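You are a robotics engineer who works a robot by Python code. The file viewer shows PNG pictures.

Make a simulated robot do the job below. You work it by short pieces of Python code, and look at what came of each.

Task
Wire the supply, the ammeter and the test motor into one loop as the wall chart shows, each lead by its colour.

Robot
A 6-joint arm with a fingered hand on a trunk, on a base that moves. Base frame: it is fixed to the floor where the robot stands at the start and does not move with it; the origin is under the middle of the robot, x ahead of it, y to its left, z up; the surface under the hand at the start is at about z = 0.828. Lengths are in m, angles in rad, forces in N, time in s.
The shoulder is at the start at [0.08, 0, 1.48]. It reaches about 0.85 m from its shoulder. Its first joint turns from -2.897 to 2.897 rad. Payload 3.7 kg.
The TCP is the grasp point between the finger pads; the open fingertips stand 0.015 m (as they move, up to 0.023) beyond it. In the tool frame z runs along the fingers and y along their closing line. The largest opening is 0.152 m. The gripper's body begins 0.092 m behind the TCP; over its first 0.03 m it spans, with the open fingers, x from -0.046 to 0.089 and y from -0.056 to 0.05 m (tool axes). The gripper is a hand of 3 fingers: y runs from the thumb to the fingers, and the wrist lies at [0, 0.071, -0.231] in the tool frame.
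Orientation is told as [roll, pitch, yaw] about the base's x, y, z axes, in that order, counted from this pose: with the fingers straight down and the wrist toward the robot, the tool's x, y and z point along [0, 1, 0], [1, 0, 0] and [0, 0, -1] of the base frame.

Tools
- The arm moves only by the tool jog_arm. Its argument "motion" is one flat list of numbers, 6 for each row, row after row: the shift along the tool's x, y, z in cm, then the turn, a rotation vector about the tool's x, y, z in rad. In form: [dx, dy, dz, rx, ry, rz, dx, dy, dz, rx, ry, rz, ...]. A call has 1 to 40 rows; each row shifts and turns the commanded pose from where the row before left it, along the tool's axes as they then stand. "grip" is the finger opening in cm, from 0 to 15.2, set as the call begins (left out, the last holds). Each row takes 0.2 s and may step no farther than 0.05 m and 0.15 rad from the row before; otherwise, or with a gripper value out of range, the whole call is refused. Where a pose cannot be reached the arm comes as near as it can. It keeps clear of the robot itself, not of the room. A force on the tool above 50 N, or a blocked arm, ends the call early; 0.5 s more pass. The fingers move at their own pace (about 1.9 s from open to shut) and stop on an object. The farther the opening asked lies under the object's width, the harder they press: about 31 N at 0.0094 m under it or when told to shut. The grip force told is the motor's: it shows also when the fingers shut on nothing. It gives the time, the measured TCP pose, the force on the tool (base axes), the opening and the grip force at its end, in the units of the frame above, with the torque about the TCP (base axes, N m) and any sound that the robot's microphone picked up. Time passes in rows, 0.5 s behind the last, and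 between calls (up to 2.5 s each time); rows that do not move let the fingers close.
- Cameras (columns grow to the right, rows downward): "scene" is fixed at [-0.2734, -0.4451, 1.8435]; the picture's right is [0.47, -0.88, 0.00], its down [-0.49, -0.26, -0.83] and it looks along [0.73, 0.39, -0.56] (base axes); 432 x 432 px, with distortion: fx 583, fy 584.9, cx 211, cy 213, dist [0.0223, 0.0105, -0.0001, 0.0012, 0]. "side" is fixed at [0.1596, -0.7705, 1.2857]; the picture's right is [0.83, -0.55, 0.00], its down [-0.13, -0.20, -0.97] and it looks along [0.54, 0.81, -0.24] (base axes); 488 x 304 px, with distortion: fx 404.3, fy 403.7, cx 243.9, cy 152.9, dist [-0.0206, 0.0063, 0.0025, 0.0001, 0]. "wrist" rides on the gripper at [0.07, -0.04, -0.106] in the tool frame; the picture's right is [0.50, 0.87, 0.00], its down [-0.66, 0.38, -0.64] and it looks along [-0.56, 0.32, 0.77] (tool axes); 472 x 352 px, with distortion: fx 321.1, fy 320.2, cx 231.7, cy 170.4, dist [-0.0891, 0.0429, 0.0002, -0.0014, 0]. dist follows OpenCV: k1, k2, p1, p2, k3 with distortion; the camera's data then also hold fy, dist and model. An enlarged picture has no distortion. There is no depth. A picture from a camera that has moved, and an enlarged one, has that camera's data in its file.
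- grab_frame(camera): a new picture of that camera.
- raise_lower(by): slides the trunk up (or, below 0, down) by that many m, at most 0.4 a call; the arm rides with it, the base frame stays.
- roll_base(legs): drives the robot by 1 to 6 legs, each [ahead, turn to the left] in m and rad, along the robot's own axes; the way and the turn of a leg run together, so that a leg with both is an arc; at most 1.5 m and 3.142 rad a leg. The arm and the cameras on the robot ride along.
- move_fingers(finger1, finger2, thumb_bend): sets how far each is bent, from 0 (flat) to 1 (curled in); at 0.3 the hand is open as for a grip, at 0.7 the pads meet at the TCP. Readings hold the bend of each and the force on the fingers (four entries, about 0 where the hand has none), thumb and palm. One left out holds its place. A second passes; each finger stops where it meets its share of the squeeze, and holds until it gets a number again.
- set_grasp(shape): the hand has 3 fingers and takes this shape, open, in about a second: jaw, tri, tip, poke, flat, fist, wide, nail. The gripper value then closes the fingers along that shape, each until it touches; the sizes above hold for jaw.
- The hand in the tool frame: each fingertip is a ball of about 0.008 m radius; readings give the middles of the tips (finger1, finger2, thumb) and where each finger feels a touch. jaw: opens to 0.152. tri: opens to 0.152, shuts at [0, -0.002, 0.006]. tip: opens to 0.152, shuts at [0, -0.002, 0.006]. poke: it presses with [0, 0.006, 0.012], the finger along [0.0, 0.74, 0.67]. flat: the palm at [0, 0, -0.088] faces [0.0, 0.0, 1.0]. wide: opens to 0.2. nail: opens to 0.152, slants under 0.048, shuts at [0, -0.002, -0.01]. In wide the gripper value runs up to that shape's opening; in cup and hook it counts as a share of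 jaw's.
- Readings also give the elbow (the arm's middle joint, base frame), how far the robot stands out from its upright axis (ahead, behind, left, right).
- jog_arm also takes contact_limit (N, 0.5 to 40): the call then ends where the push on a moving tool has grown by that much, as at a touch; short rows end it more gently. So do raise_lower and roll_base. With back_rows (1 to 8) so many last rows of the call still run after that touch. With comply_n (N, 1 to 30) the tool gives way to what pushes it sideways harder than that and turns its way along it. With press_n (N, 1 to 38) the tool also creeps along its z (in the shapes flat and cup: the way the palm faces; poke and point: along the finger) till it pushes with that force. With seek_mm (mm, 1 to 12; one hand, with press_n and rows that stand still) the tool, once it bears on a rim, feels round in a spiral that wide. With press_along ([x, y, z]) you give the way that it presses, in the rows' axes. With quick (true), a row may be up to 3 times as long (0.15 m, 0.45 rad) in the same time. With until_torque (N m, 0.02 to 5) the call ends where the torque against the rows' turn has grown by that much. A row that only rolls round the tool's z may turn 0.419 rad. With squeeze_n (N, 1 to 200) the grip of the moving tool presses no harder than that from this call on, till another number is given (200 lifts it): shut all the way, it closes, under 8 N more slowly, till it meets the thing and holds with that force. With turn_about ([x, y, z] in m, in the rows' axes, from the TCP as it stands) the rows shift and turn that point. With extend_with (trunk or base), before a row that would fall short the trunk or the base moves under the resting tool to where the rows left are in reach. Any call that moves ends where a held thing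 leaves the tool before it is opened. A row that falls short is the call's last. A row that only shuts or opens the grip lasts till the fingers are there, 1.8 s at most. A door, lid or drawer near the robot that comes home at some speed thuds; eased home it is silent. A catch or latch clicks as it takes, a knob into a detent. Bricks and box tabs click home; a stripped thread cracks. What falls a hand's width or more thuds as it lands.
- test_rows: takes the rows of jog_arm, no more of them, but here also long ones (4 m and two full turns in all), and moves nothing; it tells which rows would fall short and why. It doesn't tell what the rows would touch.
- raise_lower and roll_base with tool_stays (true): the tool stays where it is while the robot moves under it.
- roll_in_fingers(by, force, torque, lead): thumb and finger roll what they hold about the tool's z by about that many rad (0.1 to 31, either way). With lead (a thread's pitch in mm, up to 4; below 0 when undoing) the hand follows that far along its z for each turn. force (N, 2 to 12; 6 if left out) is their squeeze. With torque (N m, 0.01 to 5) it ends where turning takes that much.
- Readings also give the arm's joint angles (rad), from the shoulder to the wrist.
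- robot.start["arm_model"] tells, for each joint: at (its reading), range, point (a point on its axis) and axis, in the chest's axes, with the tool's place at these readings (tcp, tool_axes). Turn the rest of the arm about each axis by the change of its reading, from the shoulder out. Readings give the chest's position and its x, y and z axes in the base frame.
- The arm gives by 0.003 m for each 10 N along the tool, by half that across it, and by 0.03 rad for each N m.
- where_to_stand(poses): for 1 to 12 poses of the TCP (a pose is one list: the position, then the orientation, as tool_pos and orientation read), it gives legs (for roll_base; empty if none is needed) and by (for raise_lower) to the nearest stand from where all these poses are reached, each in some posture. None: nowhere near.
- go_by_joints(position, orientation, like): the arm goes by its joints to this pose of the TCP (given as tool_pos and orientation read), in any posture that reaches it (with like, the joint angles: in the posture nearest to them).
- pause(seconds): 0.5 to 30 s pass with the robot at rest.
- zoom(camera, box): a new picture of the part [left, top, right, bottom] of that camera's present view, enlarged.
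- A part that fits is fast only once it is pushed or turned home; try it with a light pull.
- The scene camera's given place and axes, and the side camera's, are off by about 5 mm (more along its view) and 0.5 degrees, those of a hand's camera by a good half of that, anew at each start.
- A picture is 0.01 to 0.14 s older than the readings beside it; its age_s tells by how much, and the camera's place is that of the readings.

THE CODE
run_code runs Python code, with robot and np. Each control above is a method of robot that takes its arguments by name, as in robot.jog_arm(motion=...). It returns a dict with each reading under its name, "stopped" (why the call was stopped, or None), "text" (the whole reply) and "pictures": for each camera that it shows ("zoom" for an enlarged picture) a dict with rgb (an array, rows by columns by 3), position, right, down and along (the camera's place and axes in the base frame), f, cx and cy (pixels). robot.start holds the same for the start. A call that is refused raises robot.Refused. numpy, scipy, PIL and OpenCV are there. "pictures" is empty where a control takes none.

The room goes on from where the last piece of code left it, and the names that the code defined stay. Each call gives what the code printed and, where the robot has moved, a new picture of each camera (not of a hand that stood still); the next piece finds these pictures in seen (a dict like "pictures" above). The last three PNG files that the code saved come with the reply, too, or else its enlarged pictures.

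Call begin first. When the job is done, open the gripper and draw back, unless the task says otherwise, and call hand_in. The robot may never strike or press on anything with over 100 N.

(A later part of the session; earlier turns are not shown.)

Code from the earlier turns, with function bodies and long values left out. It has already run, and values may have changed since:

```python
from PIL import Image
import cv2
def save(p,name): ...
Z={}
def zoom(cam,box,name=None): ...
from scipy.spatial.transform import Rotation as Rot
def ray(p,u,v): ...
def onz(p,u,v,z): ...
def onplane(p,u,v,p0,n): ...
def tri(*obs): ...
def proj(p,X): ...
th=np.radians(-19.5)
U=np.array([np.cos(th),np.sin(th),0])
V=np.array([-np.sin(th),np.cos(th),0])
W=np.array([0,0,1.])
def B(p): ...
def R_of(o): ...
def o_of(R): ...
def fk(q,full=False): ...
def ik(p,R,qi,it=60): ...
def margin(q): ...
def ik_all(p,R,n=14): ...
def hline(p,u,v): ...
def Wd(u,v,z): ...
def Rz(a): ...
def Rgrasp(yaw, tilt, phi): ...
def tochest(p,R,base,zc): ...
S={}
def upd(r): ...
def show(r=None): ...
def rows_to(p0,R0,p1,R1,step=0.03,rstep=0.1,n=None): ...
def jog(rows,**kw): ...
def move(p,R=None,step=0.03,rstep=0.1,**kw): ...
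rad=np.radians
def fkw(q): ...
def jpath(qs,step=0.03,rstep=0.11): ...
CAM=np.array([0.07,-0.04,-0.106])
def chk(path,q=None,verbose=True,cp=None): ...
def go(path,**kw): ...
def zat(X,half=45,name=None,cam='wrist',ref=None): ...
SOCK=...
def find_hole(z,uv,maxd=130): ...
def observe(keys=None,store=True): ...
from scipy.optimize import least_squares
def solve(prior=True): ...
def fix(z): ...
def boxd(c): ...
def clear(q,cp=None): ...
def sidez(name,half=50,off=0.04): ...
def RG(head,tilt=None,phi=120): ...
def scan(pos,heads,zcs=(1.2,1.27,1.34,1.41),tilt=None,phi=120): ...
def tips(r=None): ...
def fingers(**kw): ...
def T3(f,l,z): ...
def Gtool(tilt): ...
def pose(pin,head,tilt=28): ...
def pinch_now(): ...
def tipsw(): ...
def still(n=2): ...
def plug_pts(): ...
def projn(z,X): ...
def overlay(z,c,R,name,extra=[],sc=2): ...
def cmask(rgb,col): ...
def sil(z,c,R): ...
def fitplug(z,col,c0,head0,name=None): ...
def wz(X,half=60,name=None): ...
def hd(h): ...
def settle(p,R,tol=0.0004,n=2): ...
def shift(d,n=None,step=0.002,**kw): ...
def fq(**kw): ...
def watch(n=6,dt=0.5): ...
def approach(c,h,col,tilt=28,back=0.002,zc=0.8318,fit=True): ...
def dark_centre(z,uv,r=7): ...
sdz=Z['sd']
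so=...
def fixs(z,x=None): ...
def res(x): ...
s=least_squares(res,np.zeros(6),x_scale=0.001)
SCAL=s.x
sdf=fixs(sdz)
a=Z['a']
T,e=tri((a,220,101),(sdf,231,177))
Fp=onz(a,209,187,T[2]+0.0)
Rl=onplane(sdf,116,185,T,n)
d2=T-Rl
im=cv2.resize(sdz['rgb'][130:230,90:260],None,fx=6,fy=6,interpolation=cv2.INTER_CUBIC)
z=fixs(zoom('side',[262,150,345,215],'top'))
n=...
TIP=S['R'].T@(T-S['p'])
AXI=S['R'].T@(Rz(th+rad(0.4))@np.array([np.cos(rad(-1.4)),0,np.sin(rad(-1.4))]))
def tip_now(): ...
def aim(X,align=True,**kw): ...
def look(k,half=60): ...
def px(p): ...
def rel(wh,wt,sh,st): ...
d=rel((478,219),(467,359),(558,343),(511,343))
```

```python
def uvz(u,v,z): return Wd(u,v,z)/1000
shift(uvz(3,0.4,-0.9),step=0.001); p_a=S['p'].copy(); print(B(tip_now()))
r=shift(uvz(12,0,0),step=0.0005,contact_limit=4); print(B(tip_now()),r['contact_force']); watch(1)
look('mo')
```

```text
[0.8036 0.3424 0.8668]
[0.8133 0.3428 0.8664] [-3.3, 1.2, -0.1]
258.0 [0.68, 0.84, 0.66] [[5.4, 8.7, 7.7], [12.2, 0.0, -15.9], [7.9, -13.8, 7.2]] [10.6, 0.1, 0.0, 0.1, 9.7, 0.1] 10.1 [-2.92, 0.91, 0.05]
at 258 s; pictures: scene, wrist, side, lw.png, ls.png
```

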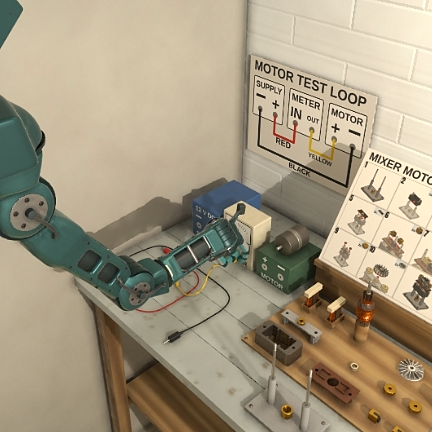

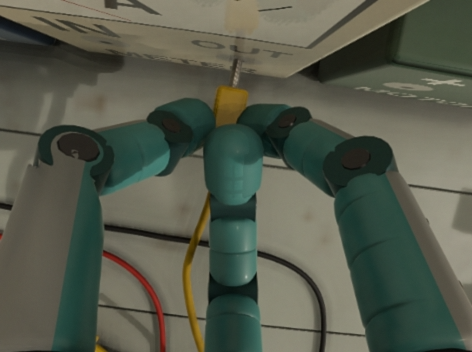

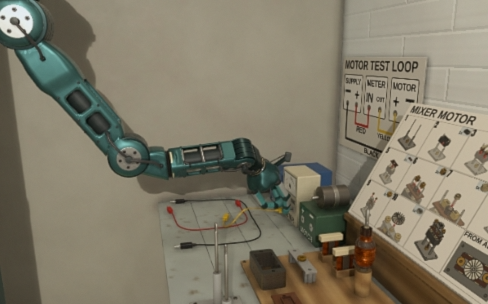

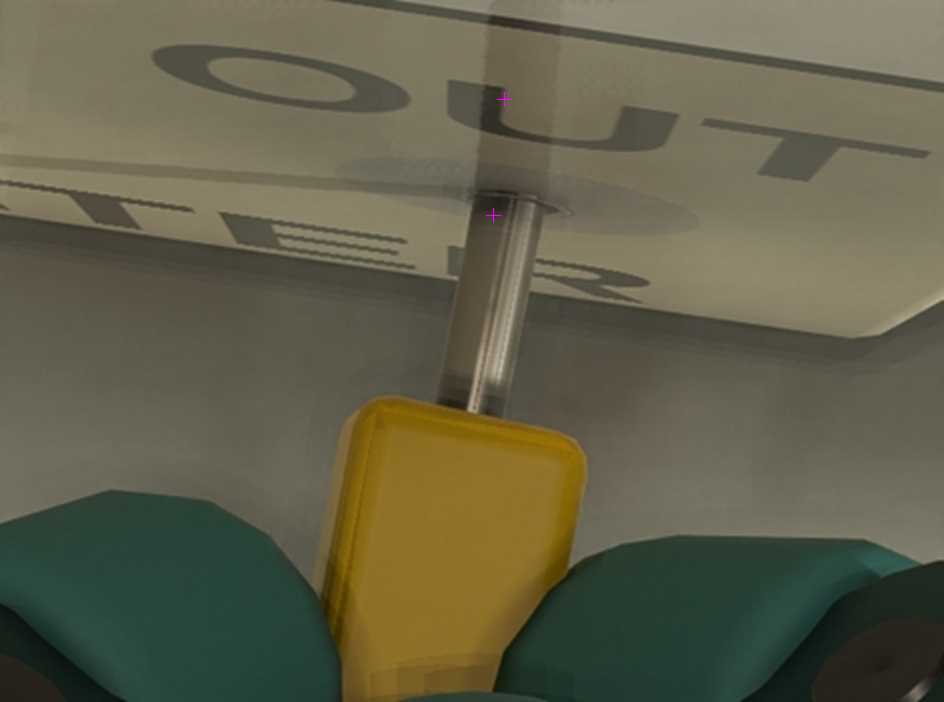

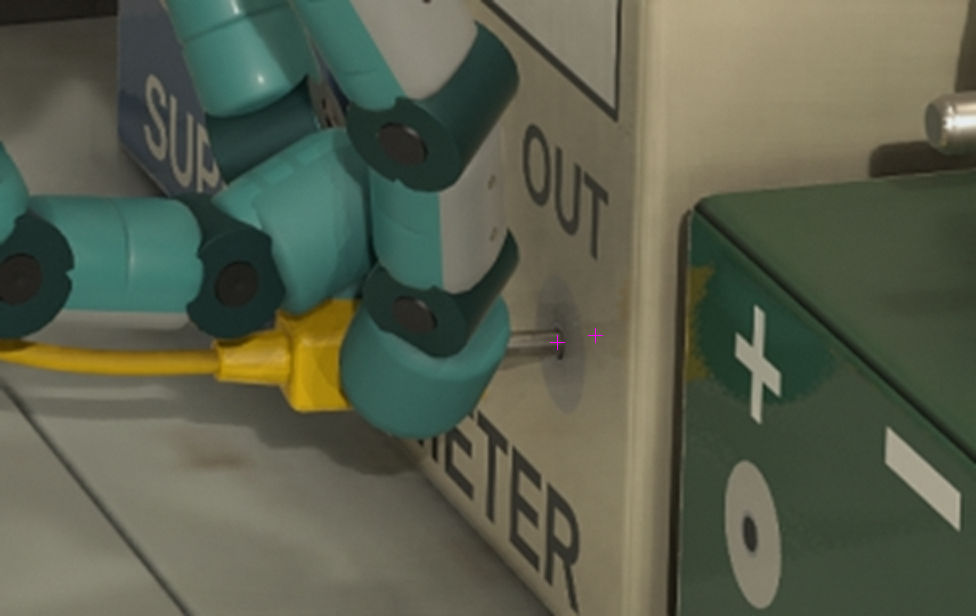

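```python
def push(mm,lim,n=1):
    for i in range(n):
        r=shift(uvz(mm,0,0),step=0.0005,contact_limit=lim); rr=upd(robot.pause(seconds=0.5))
        print('tip',B(tip_now()),'F',B(np.array(rr['mean force'])).round(1),'ff',rr['finger forces'],tips()[[0,2]].round(1).tolist(),[l for l in r['text'].split('\n') if 'sound' in l or 'hear' in l])
        if r['stopped']: break
push(3,6,4)
look('mo')
```

```text
tip [0.8177 0.3427 0.8685] F [-2.4 -2.2  0.3] ff [8.9, 0.0, 0.1, 0.1, 7.4, 0.0] [[5.0, 7.8, 6.9], [9.3, -16.6, 5.7]] []
tip [0.8206 0.3439 0.8693] F [0.  0.4 0.8] ff [1.6, 0.0, 0.0, 0.0, 2.4, 0.0] [[6.9, 13.4, 7.3], [4.4, -7.2, 2.6]] []
STOPPED: stopped in row 2: the held thing left the tool; the commanded pose is now the measured one
tip [0.821  0.3435 0.8682] F [0.4 0.2 0.2] ff [0.0, 0.1, 0.0, 0.0, 0.2, 0.0] [[5.7, 10.2, 7.6], [8.4, -13.7, 6.4]] []
at 264 s; pictures: scene, wrist, side, lw.png, ls.png
```

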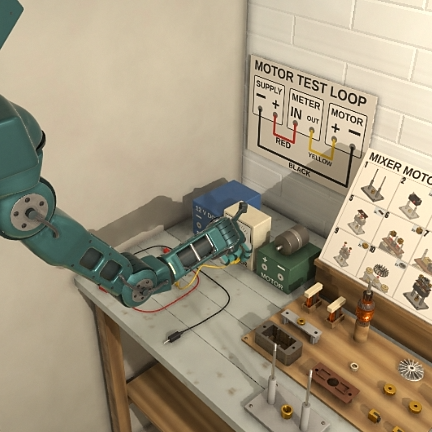

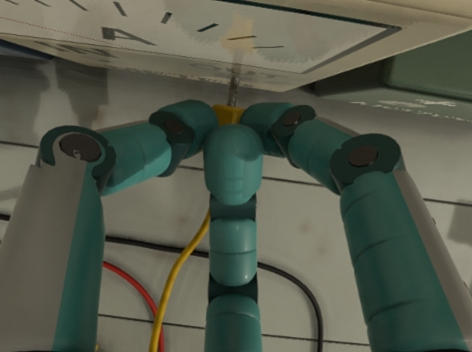

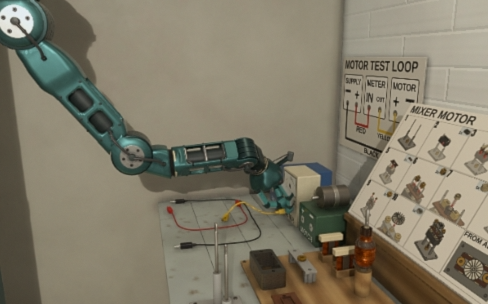

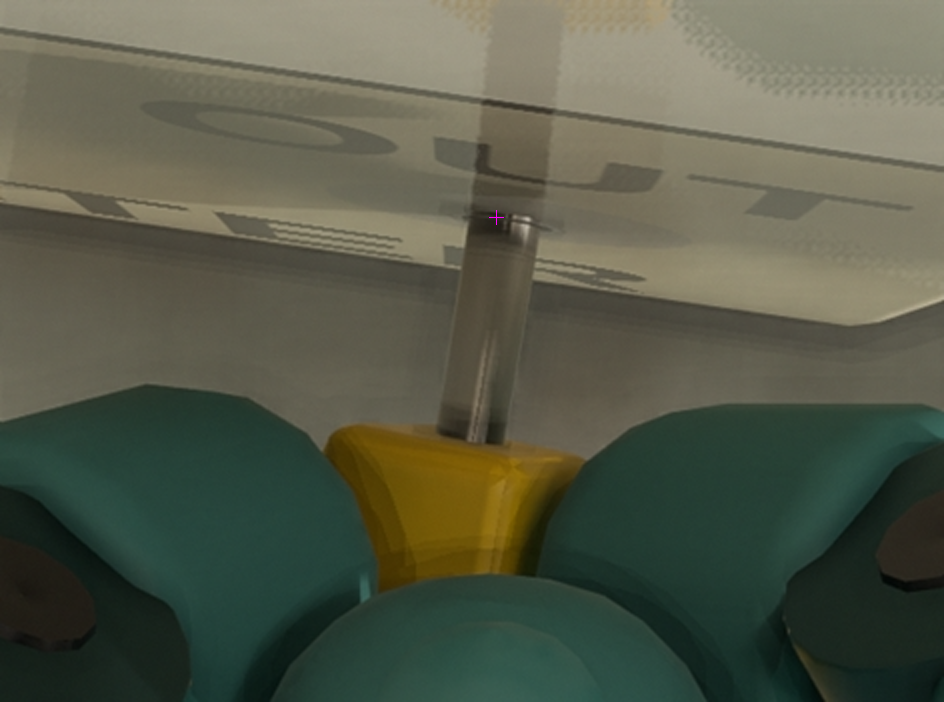

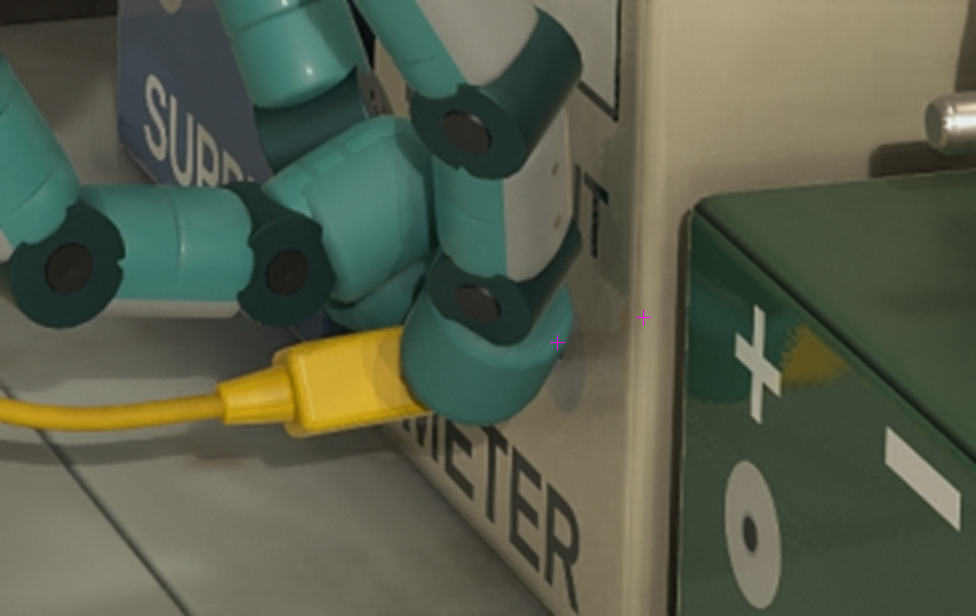

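```python
watch(2)
fingers(finger1=0.64,thumb_bend=0.64); fingers(finger1=0.62,thumb_bend=0.62)
r=shift(uvz(-16,0,0),step=0.001); watch(1)
look('mo',90); print(B(pinch_now()),tipsw())
```

```text
264.6 [0.69, 0.84, 0.66] [[5.6, 9.0, 5.8], [13.3, -0.7, -16.0], [8.4, -13.7, 6.4]] [0.0, 0.0, 0.1, 0.2, 0.4, 0.1] 0.1 [-0.04, -0.04, 0.25]
265.2 [0.69, 0.84, 0.65] [[5.6, 9.0, 5.8], [13.3, -0.7, -16.0], [5.8, -11.4, 3.6]] [0.1, 0.1, 0.0, 0.0, 0.3, 0.0] 0.1 [-0.01, -0.12, 0.35]
{'finger1': 0.64, 'thumb_bend': 0.64} bend [0.64, 0.84, 0.64] tips(f,l,z) [[9.7, 16.9, 6.2], [13.3, -0.7, -16.0], [10.2, -17.8, 5.4]] ff [0.0, 0.0, 0.1, 0.0, 0.0, 0.0] gf 0.1
{'finger1': 0.62, 'thumb_bend': 0.62} bend [0.62, 0.84, 0.62] tips(f,l,z) [[10.9, 20.1, 5.4], [13.3, -0.7, -16.0], [11.4, -19.7, 5.5]] ff [0.0, 0.0, 0.0, 0.0, 0.1, 0.0] gf 0.2
271.0 [0.62, 0.84, 0.62] [[10.9, 20.1, 5.4], [13.3, -0.7, -16.0], [11.4, -19.7, 5.5]] [0.0, 0.0, 0.1, 0.0, 0.1, 0.1] 0.1 [0.14, 0.37, 0.02]
[0.7704 0.3384 0.8741] [[0.7752 0.3187 0.8758]
 [0.764  0.3384 0.8956]
 [0.7702 0.3583 0.8758]]
at 271 s; pictures: scene, wrist, side, lw.png, ls.png
```

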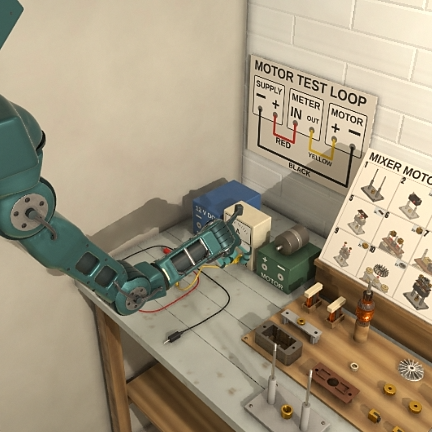

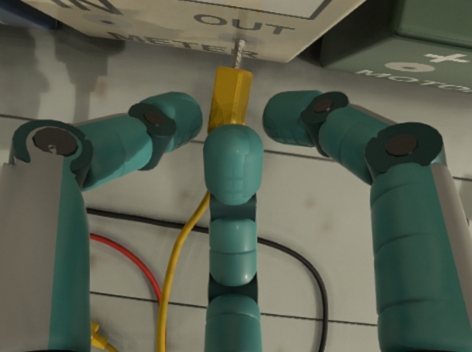

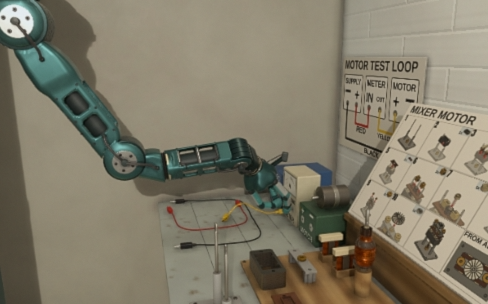

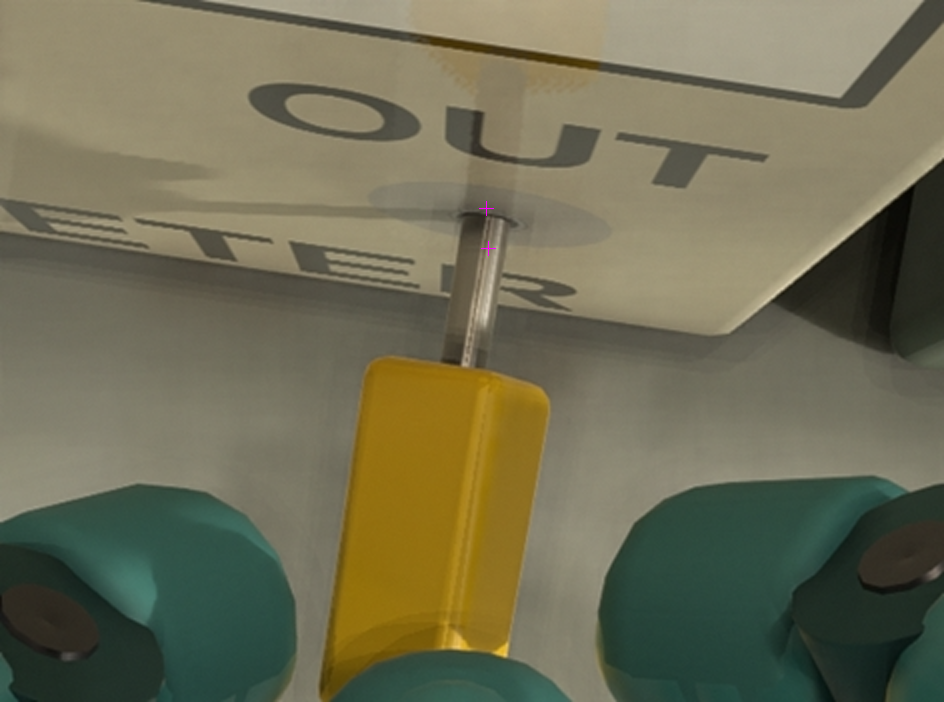

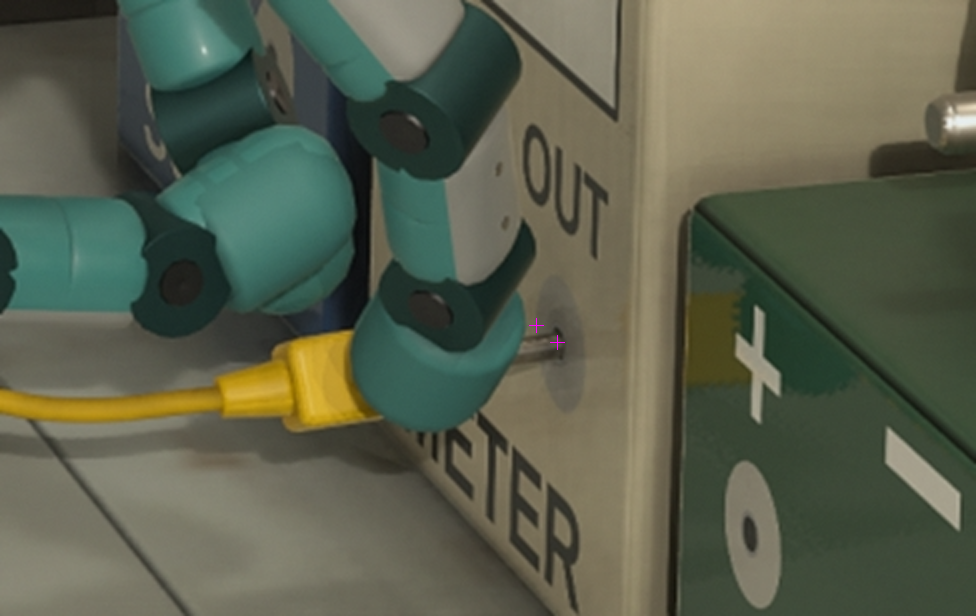

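```python
E=onplane(Z['ls'],*px((221,397)),SOCK['mo'],V); E2=onplane(Z['ls'],*px((290,385)),SOCK['mo'],V); print(B(E),B(E2))
g=Wd(0.7535,0.3425,(E[2]+E2[2])/2+0.001)
r=move(*pose(g+[0,0,0.008],0),step=0.002,rstep=0.02,contact_limit=2.5)
r=move(*pose(g,0),step=0.001,contact_limit=2.5); print(B(pinch_now()))
fingers(finger1=0.65,thumb_bend=0.65); fingers(finger1=0.67,thumb_bend=0.67); watch(2); print(tipsw())
def look2(k,du=0.04):
    w=wz(SOCK[k]-du*U,130); sd_=fixs(zat(SOCK[k]-0.03*U,30,cam='side')); Z['lw']=w; Z['ls']=sd_
    overlay(w,None,None,'lw',[SOCK[k]]); overlay(sd_,None,None,'ls',[SOCK[k]])
look2('mo')
```

```text
[0.756  0.3425 0.8622] [0.7664 0.3425 0.8631]
[0.7544 0.3409 0.8639]
{'finger1': 0.65, 'thumb_bend': 0.65} bend [0.65, 0.84, 0.65] tips(f,l,z) [[8.1, 14.2, 6.5], [13.3, -0.7, -16.0], [9.5, -15.8, 6.2]] ff [0.0, 0.1, 0.0, 0.0, 0.0, 0.0] gf 0.0
{'finger1': 0.67, 'thumb_bend': 0.67} bend [0.67, 0.84, 0.67] tips(f,l,z) [[7.4, 12.4, 6.5], [13.3, -0.7, -16.0], [7.6, -11.9, 6.4]] ff [0.0, 0.0, 0.0, 0.1, 0.0, 0.1] gf 0.1
277.8 [0.67, 0.84, 0.67] [[7.4, 12.4, 6.5], [13.3, -0.7, -16.0], [7.6, -11.9, 6.4]] [0.0, 0.0, 0.0, 0.1, 0.1, 0.1] 0.1 [0.07, -0.08, 0.27]
278.3 [0.67, 0.84, 0.67] [[7.4, 12.4, 6.5], [13.3, -0.7, -16.0], [7.6, -11.9, 6.4]] [0.0, 0.0, 0.0, 0.0, 0.0, 0.0] 0.2 [0.18, 0.06, 0.11]
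[[0.7541 0.3285 0.8626]
 [0.7487 0.3416 0.8853]
 [0.7541 0.3528 0.8628]]
at 278 s; pictures: scene, wrist, side, lw.png, ls.png
```

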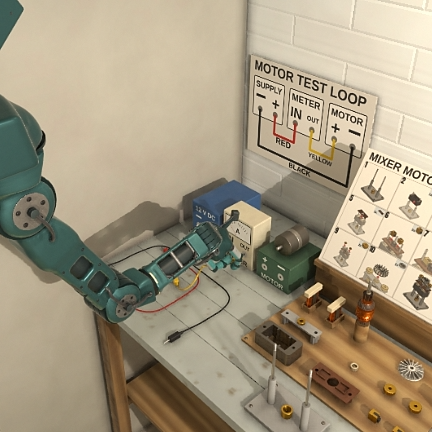

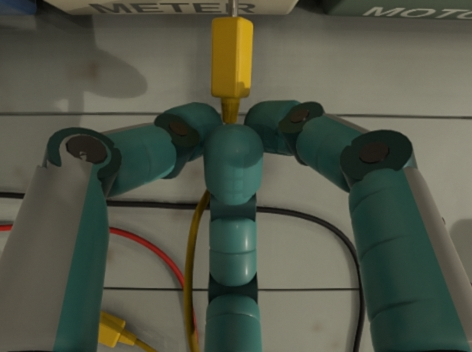

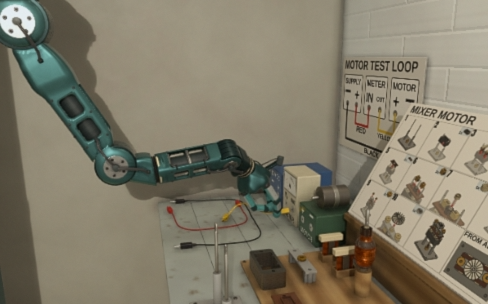

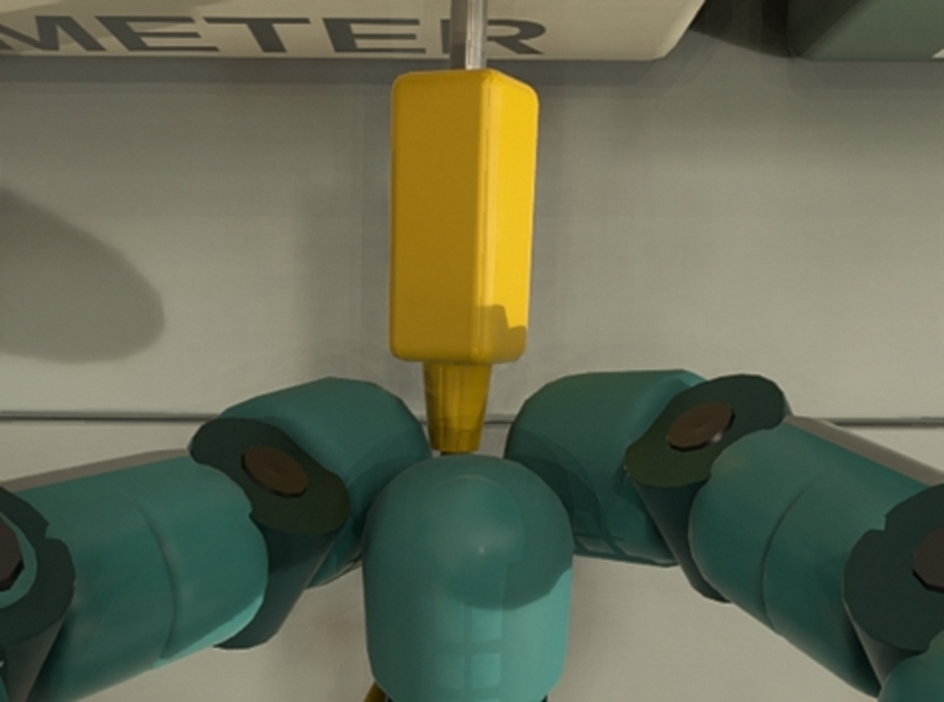

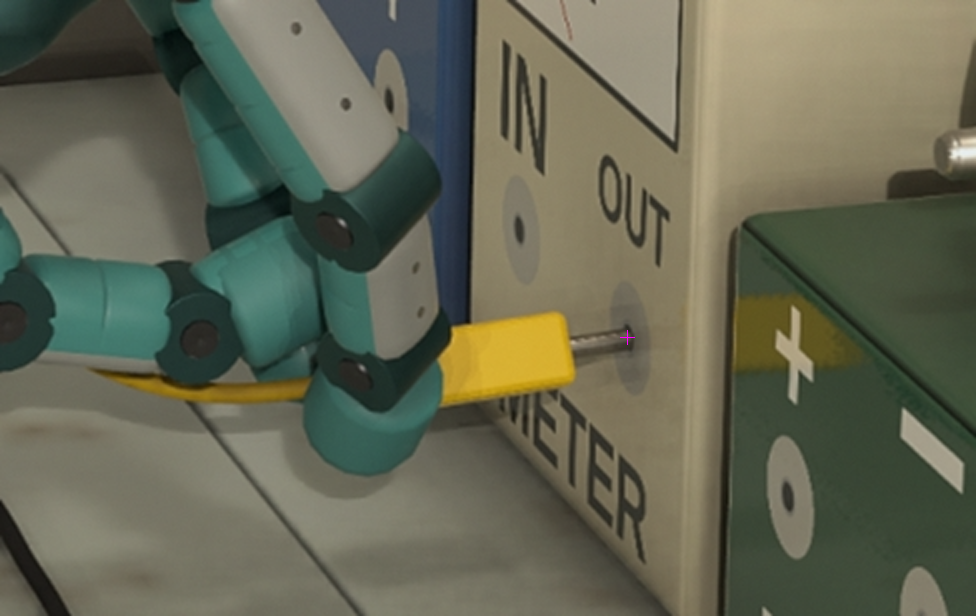

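```python
def push(mm,lim,n=1,dz=0):
    for i in range(n):
        r=shift(uvz(mm,0,dz),step=0.0005,contact_limit=lim); rr=upd(robot.pause(seconds=0.5))
        print('pinch',B(pinch_now()),'F',B(np.array(rr['mean force'])).round(1),'ff',rr['finger forces'],tips()[[0,2]].round(1).tolist(),[l for l in r['text'].split('\n') if 'sound' in l or 'hear' in l])
        if r['stopped']: break
shift(uvz(0,1.2,0.5),step=0.001)
push(2.5,5,4,dz=0.3)
look2('mo')
```

```text
pinch [0.7564 0.3426 0.8639] F [ 0.2 -0.2  0.3] ff [0.1, 0.1, 0.0, 0.0, 0.0, 0.0] [[7.4, 12.4, 6.5], [7.6, -11.9, 6.4]] []
pinch [0.7586 0.3425 0.8624] F [-0.1  0.4 -0.1] ff [0.1, 0.0, 0.1, 0.1, 0.0, 0.0] [[7.4, 12.4, 6.5], [7.6, -11.9, 6.4]] []
pinch [0.7598 0.3426 0.8632] F [-0.2 -0.1 -0.1] ff [0.0, 0.0, 0.0, 0.0, 0.0, 0.0] [[7.4, 12.4, 6.5], [7.6, -11.9, 6.4]] []
pinch [0.7624 0.343  0.863 ] F [-2.8 -0.5  0.1] ff [2.4, 0.1, 0.0, 0.0, 1.3, 0.1] [[7.3, 12.2, 4.8], [6.5, -9.6, 5.4]] []
at 287 s; pictures: scene, wrist, side, lw.png, ls.png
```

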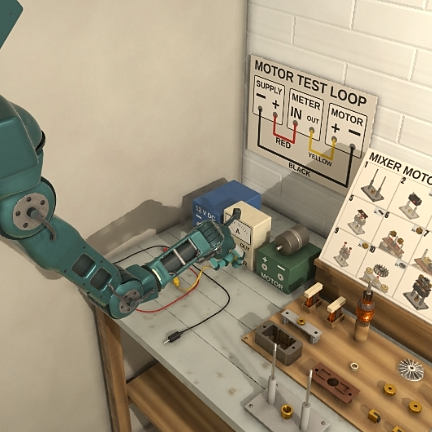

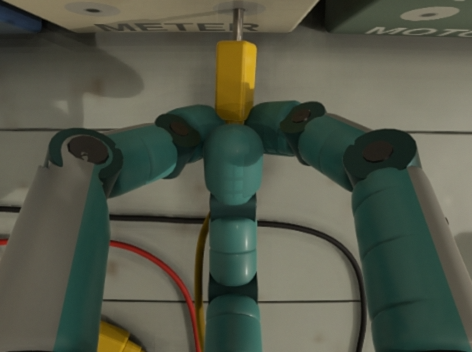

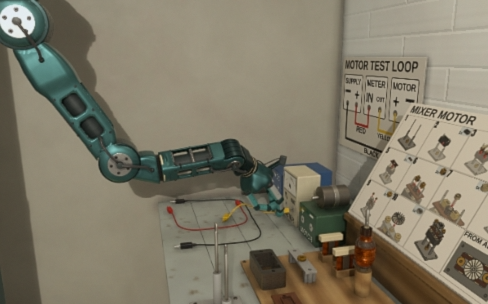

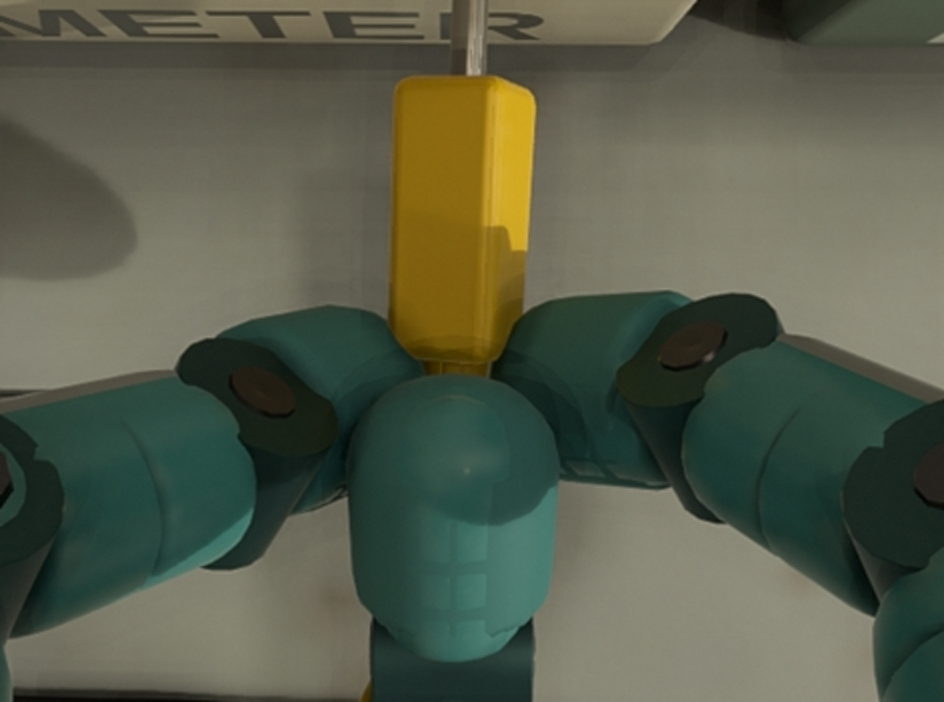

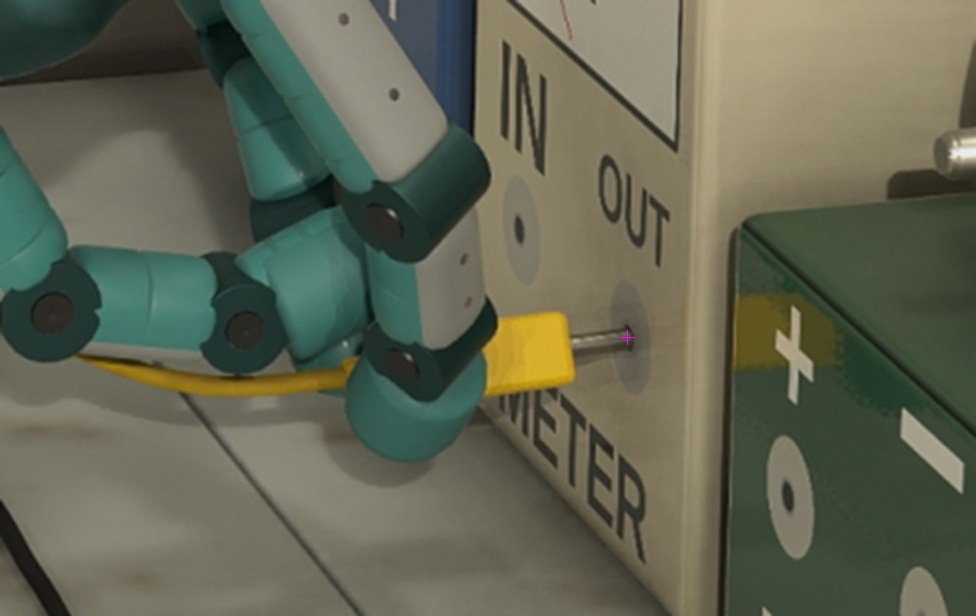

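```python
push(0.8,6,2,dz=1.2)
push(2.0,6,3)
look2('mo')
```

```text
pinch [0.7633 0.3433 0.8642] F [-3.1 -0.   0.1] ff [2.7, 0.0, 0.1, 0.0, 1.7, 0.0] [[7.3, 12.2, 4.8], [6.5, -9.6, 5.4]] []
pinch [0.7645 0.3423 0.8641] F [-3.5 -0.4 -0.6] ff [2.4, 0.1, 0.0, 0.0, 2.0, 0.0] [[7.3, 12.2, 4.8], [6.5, -9.6, 5.4]] []
pinch [0.7655 0.344  0.8661] F [-3.1  0.3 -0.1] ff [1.9, 0.1, 0.0, 0.0, 2.0, 0.1] [[7.3, 12.6, 5.1], [6.5, -9.6, 5.4]] []
pinch [0.7676 0.3436 0.8652] F [-2.5  0.2  0.1] ff [2.0, 0.0, 0.0, 0.1, 1.9, 0.0] [[7.3, 12.6, 5.1], [6.5, -9.6, 5.4]] []
pinch [0.7686 0.341  0.8675] F [-5.  -0.8  0.1] ff [3.9, 0.0, 0.1, 0.1, 2.9, 0.0] [[6.9, 12.5, 4.7], [5.0, -10.4, 3.3]] []
at 295 s; pictures: scene, wrist, side, lw.png, ls.png
```

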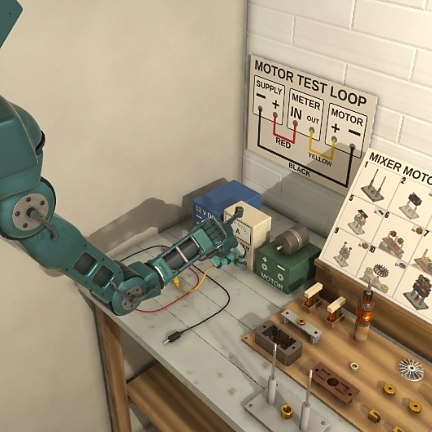

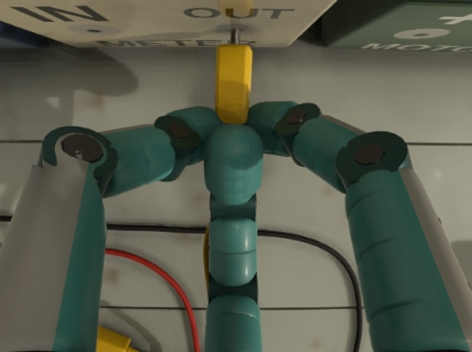

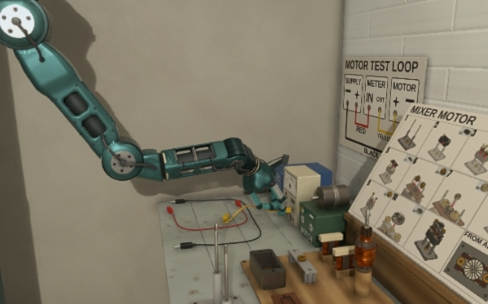

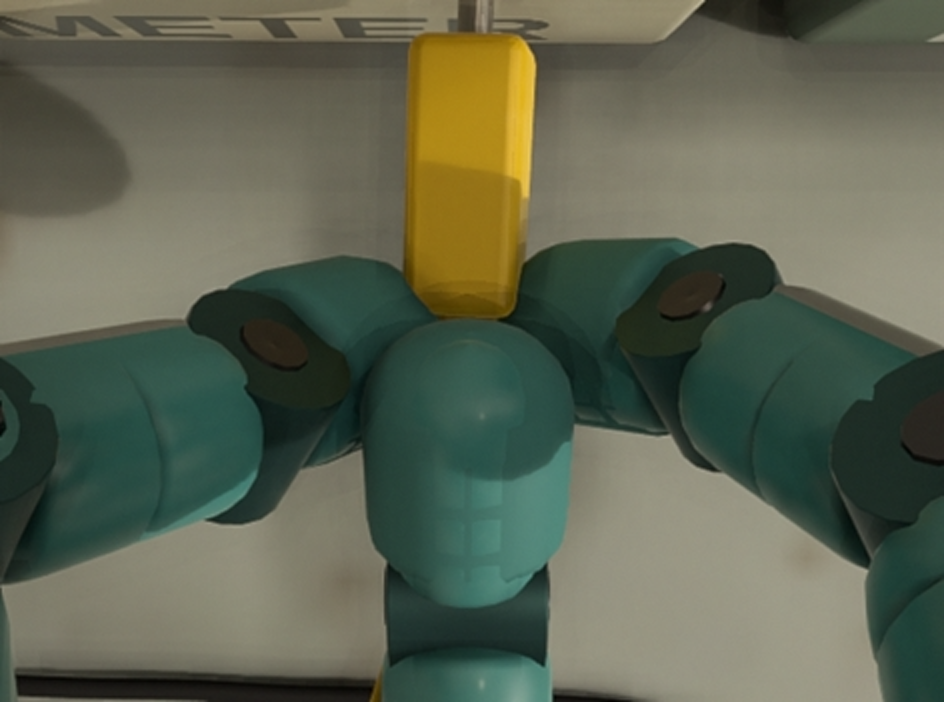

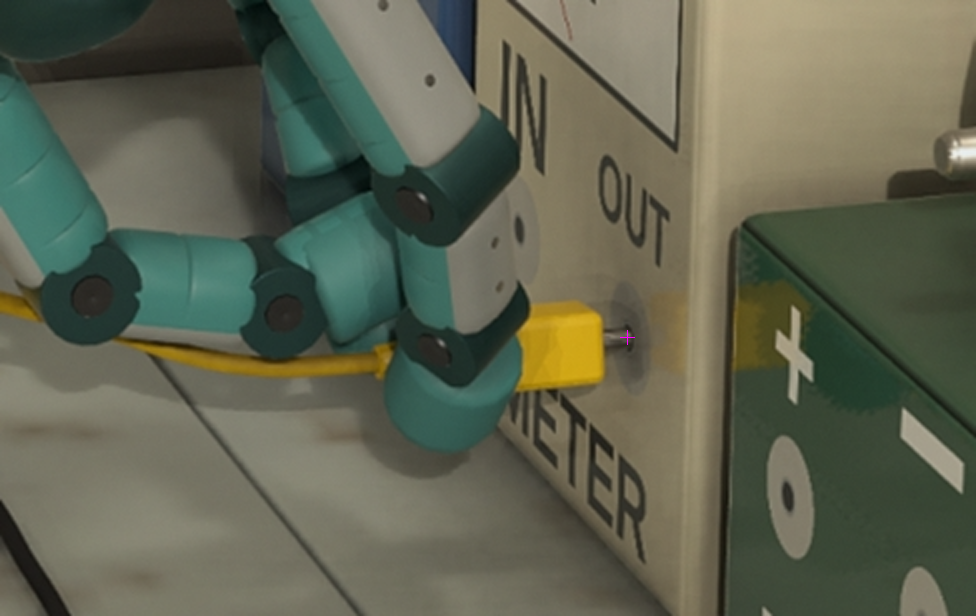

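```python
push(2.0,6,4)
def look2(k,du=0.02):
    w=wz(SOCK[k]-du*U,130); sd_=fixs(zat(SOCK[k]-0.03*U,30,cam='side')); Z['lw']=w; Z['ls']=sd_
    overlay(w,None,None,'lw',[SOCK[k]]); overlay(sd_,None,None,'ls',[SOCK[k]])
look2('mo')
```

```text
pinch [0.7707 0.342  0.8662] F [-6.  -0.8 -0.4] ff [4.9, 0.0, 0.0, 0.1, 4.0, 0.0] [[6.9, 12.5, 4.7], [5.0, -10.4, 3.3]] []
pinch [0.7746 0.3413 0.8652] F [-2.8 -0.3 -0.9] ff [3.7, 0.0, 0.0, 0.1, 4.3, 0.0] [[8.4, 14.6, 6.3], [5.4, -9.7, 0.9]] []
pinch [0.775  0.3433 0.8673] F [-5.3 -0.6 -1.3] ff [4.6, 0.1, 0.0, 0.0, 5.5, 0.0] [[8.4, 14.6, 6.3], [5.4, -9.5, 0.7]] []
pinch [0.7743 0.3407 0.866 ] F [-8.5 -2.  -0.4] ff [5.1, 0.0, 0.0, 0.1, 16.4, 0.0] [[6.0, 10.3, 5.5], [6.2, -10.9, 3.1]] []
at 302 s; pictures: scene, wrist, side, lw.png, ls.png
```

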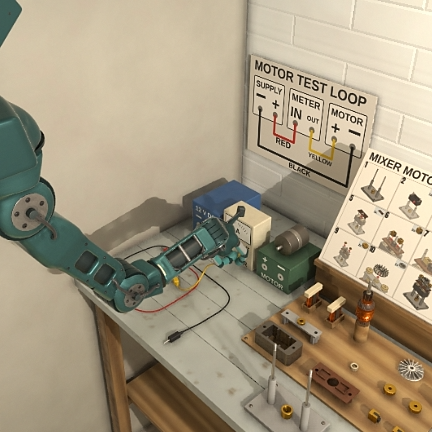

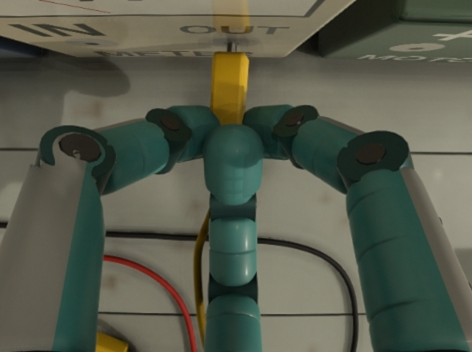

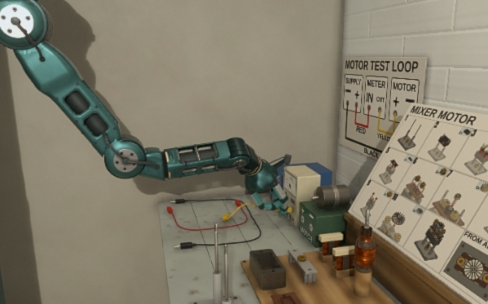

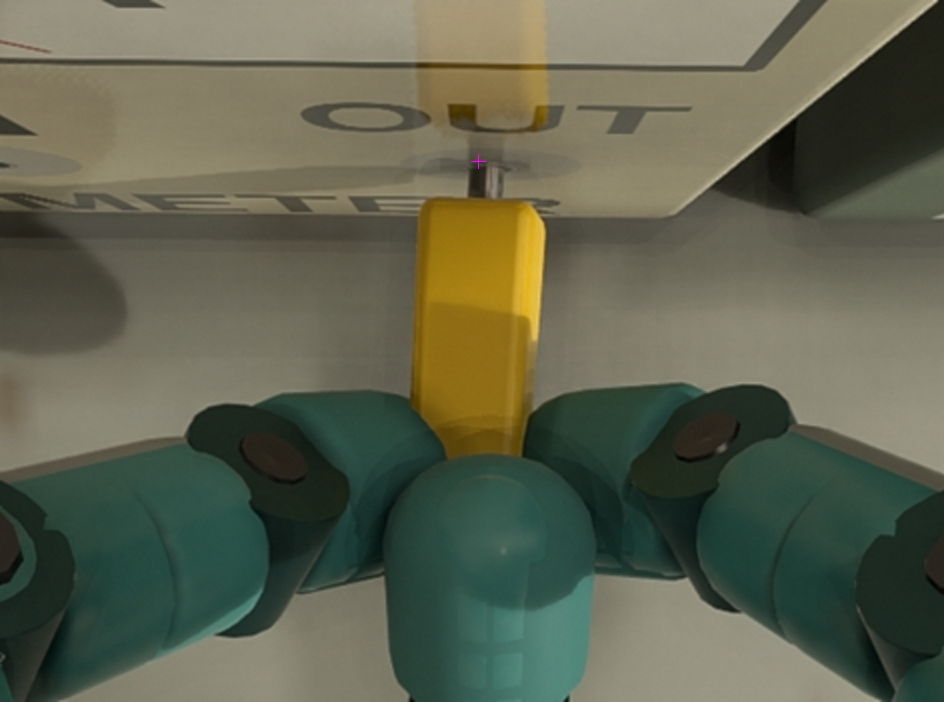

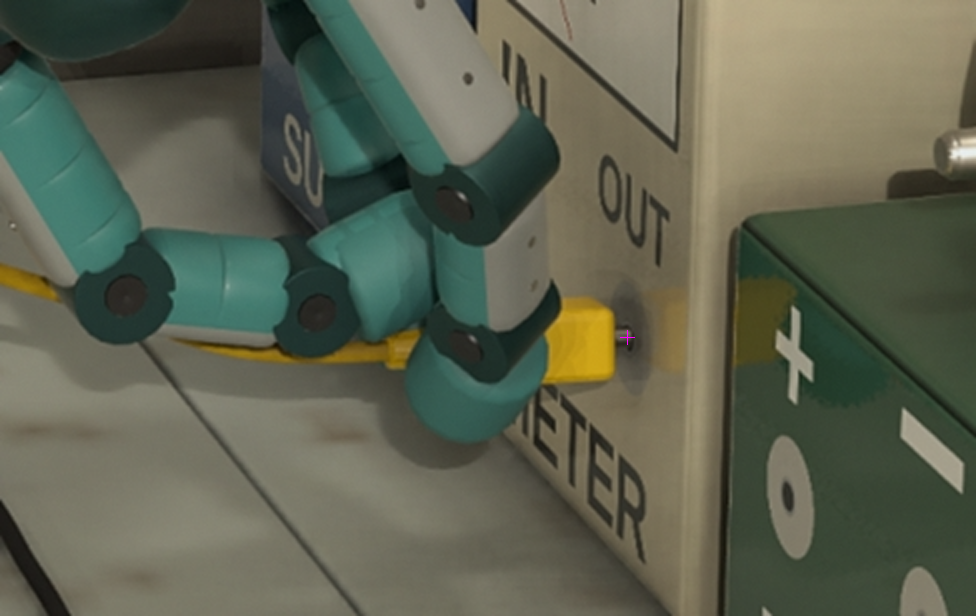

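```python
r=shift(uvz(-2,0,0),step=0.001)
fingers(finger1=0.64,thumb_bend=0.64)
r=move(*pose(Wd(0.760,0.3425,0.867),0),step=0.002); print(B(pinch_now()))
fingers(finger1=0.67,thumb_bend=0.67); fingers(finger1=0.69,thumb_bend=0.69); watch(2)
push(3,6,3)
look2('mo')
```

```text
{'finger1': 0.64, 'thumb_bend': 0.64} bend [0.64, 0.84, 0.64] tips(f,l,z) [[10.6, 18.2, 6.5], [13.3, -0.7, -16.0], [5.4, -8.8, -3.8]] ff [0.7, 0.1, 0.1, 0.0, 4.9, 0.1] gf 2.4
STOPPED: stopped in row 5: the held thing left the tool; the commanded pose is now the measured one
[0.771  0.3413 0.8668]
{'finger1': 0.67, 'thumb_bend': 0.67} bend [0.67, 0.84, 0.68] tips(f,l,z) [[7.2, 12.3, 5.5], [13.3, -0.7, -16.0], [4.3, -5.5, 0.4]] ff [7.7, 0.1, 0.0, 0.0, 8.6, 0.1] gf 8.5
{'finger1': 0.69, 'thumb_bend': 0.69} bend [0.66, 0.84, 0.74] tips(f,l,z) [[6.1, 10.7, 9.1], [14.2, 0.0, -16.4], [2.9, -4.4, 1.1]] ff [11.6, 0.1, 0.0, 0.0, 15.4, 0.0] gf 14.0
308.9 [0.66, 0.84, 0.78] [[6.1, 10.7, 9.1], [14.2, 0.0, -16.4], [2.7, -4.7, 1.8]] [13.1, 0.0, 0.1, 0.0, 13.1, 0.0] 13.6 [-3.72, 1.72, 2.41]
309.4 [0.66, 0.84, 0.78] [[6.1, 10.7, 9.1], [14.2, 0.0, -16.4], [2.7, -4.7, 1.8]] [13.0, 0.1, 0.1, 0.1, 13.1, 0.0] 13.8 [-3.79, 1.43, 2.52]
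STOPPED: stopped in row 6: the force on the tool changed by as much as was asked; the commanded pose now lies on the row's line, as far along as the tool got
pinch [0.7683 0.3414 0.8677] F [-4.1 -0.2  2. ] ff [14.2, 0.1, 0.1, 0.0, 13.0, 0.1] [[6.1, 10.7, 9.1], [2.7, -4.7, 1.8]] []
at 312 s; pictures: scene, wrist, side, lw.png, ls.png
```

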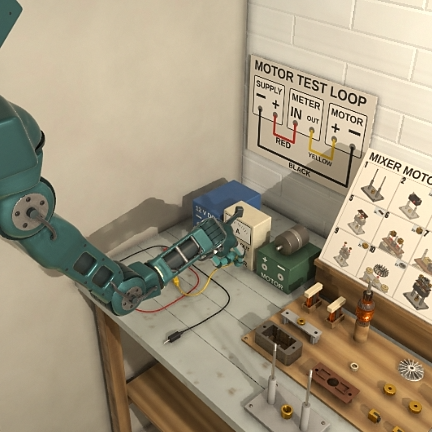

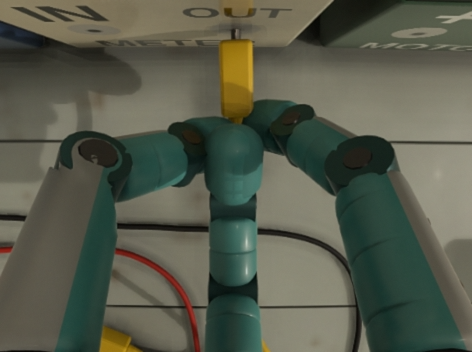

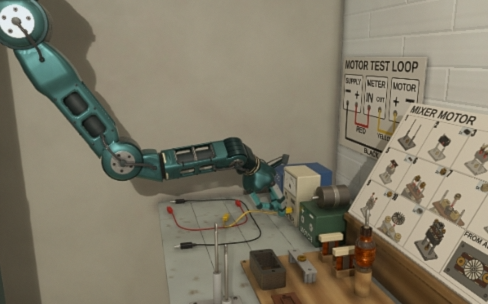

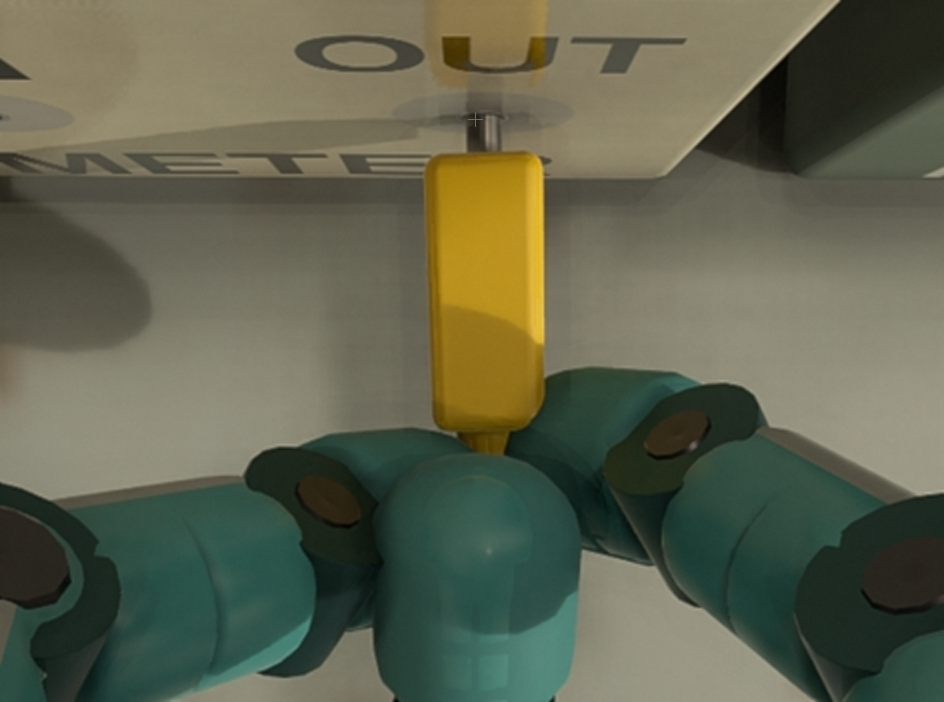

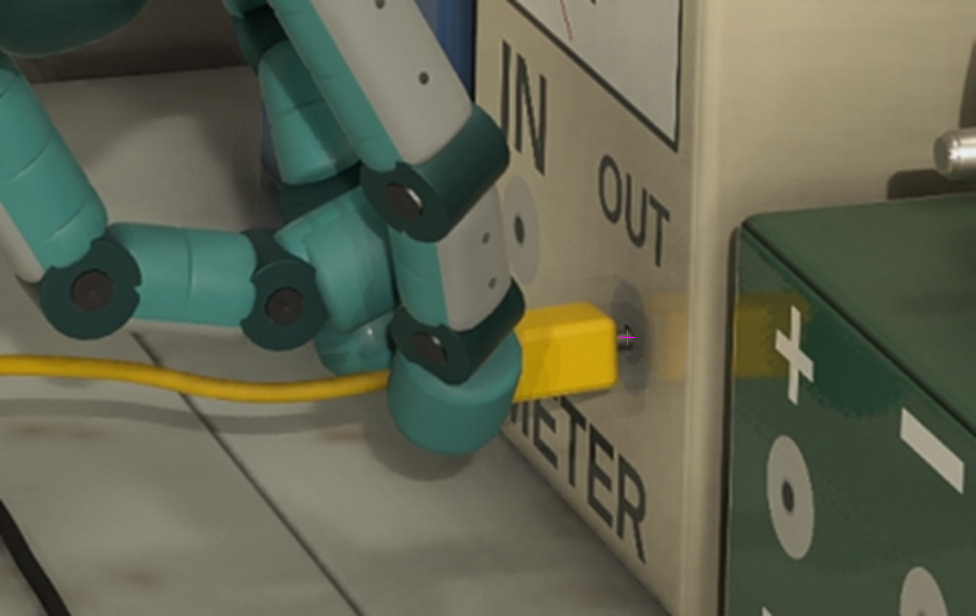

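```python
def mf():
    rr=upd(robot.pause(seconds=1.0)); F=B(np.array(rr['mean force']))
    print('pinch',B(pinch_now()),'F',F.round(1),'ff',rr['finger forces'],tips()[[0,2]].round(1).tolist()); return F
for i in range(4):
    shift(uvz(0,0,0.9),step=0.0005); F=mf()
    if F[2]<0.4: break
look2('mo')
```

```text
pinch [0.7682 0.3414 0.868 ] F [-3.2 -0.1  0.9] ff [14.5, 0.0, 0.0, 0.0, 12.8, 0.0] [[6.1, 10.7, 9.1], [2.7, -4.7, 1.8]]
pinch [0.7682 0.3411 0.8685] F [-4.   0.5 -0.3] ff [15.0, 0.0, 0.1, 0.0, 13.6, 0.0] [[6.1, 10.7, 9.1], [2.7, -4.7, 1.8]]
at 315 s; pictures: scene, wrist, side, lw.png, ls.png
```

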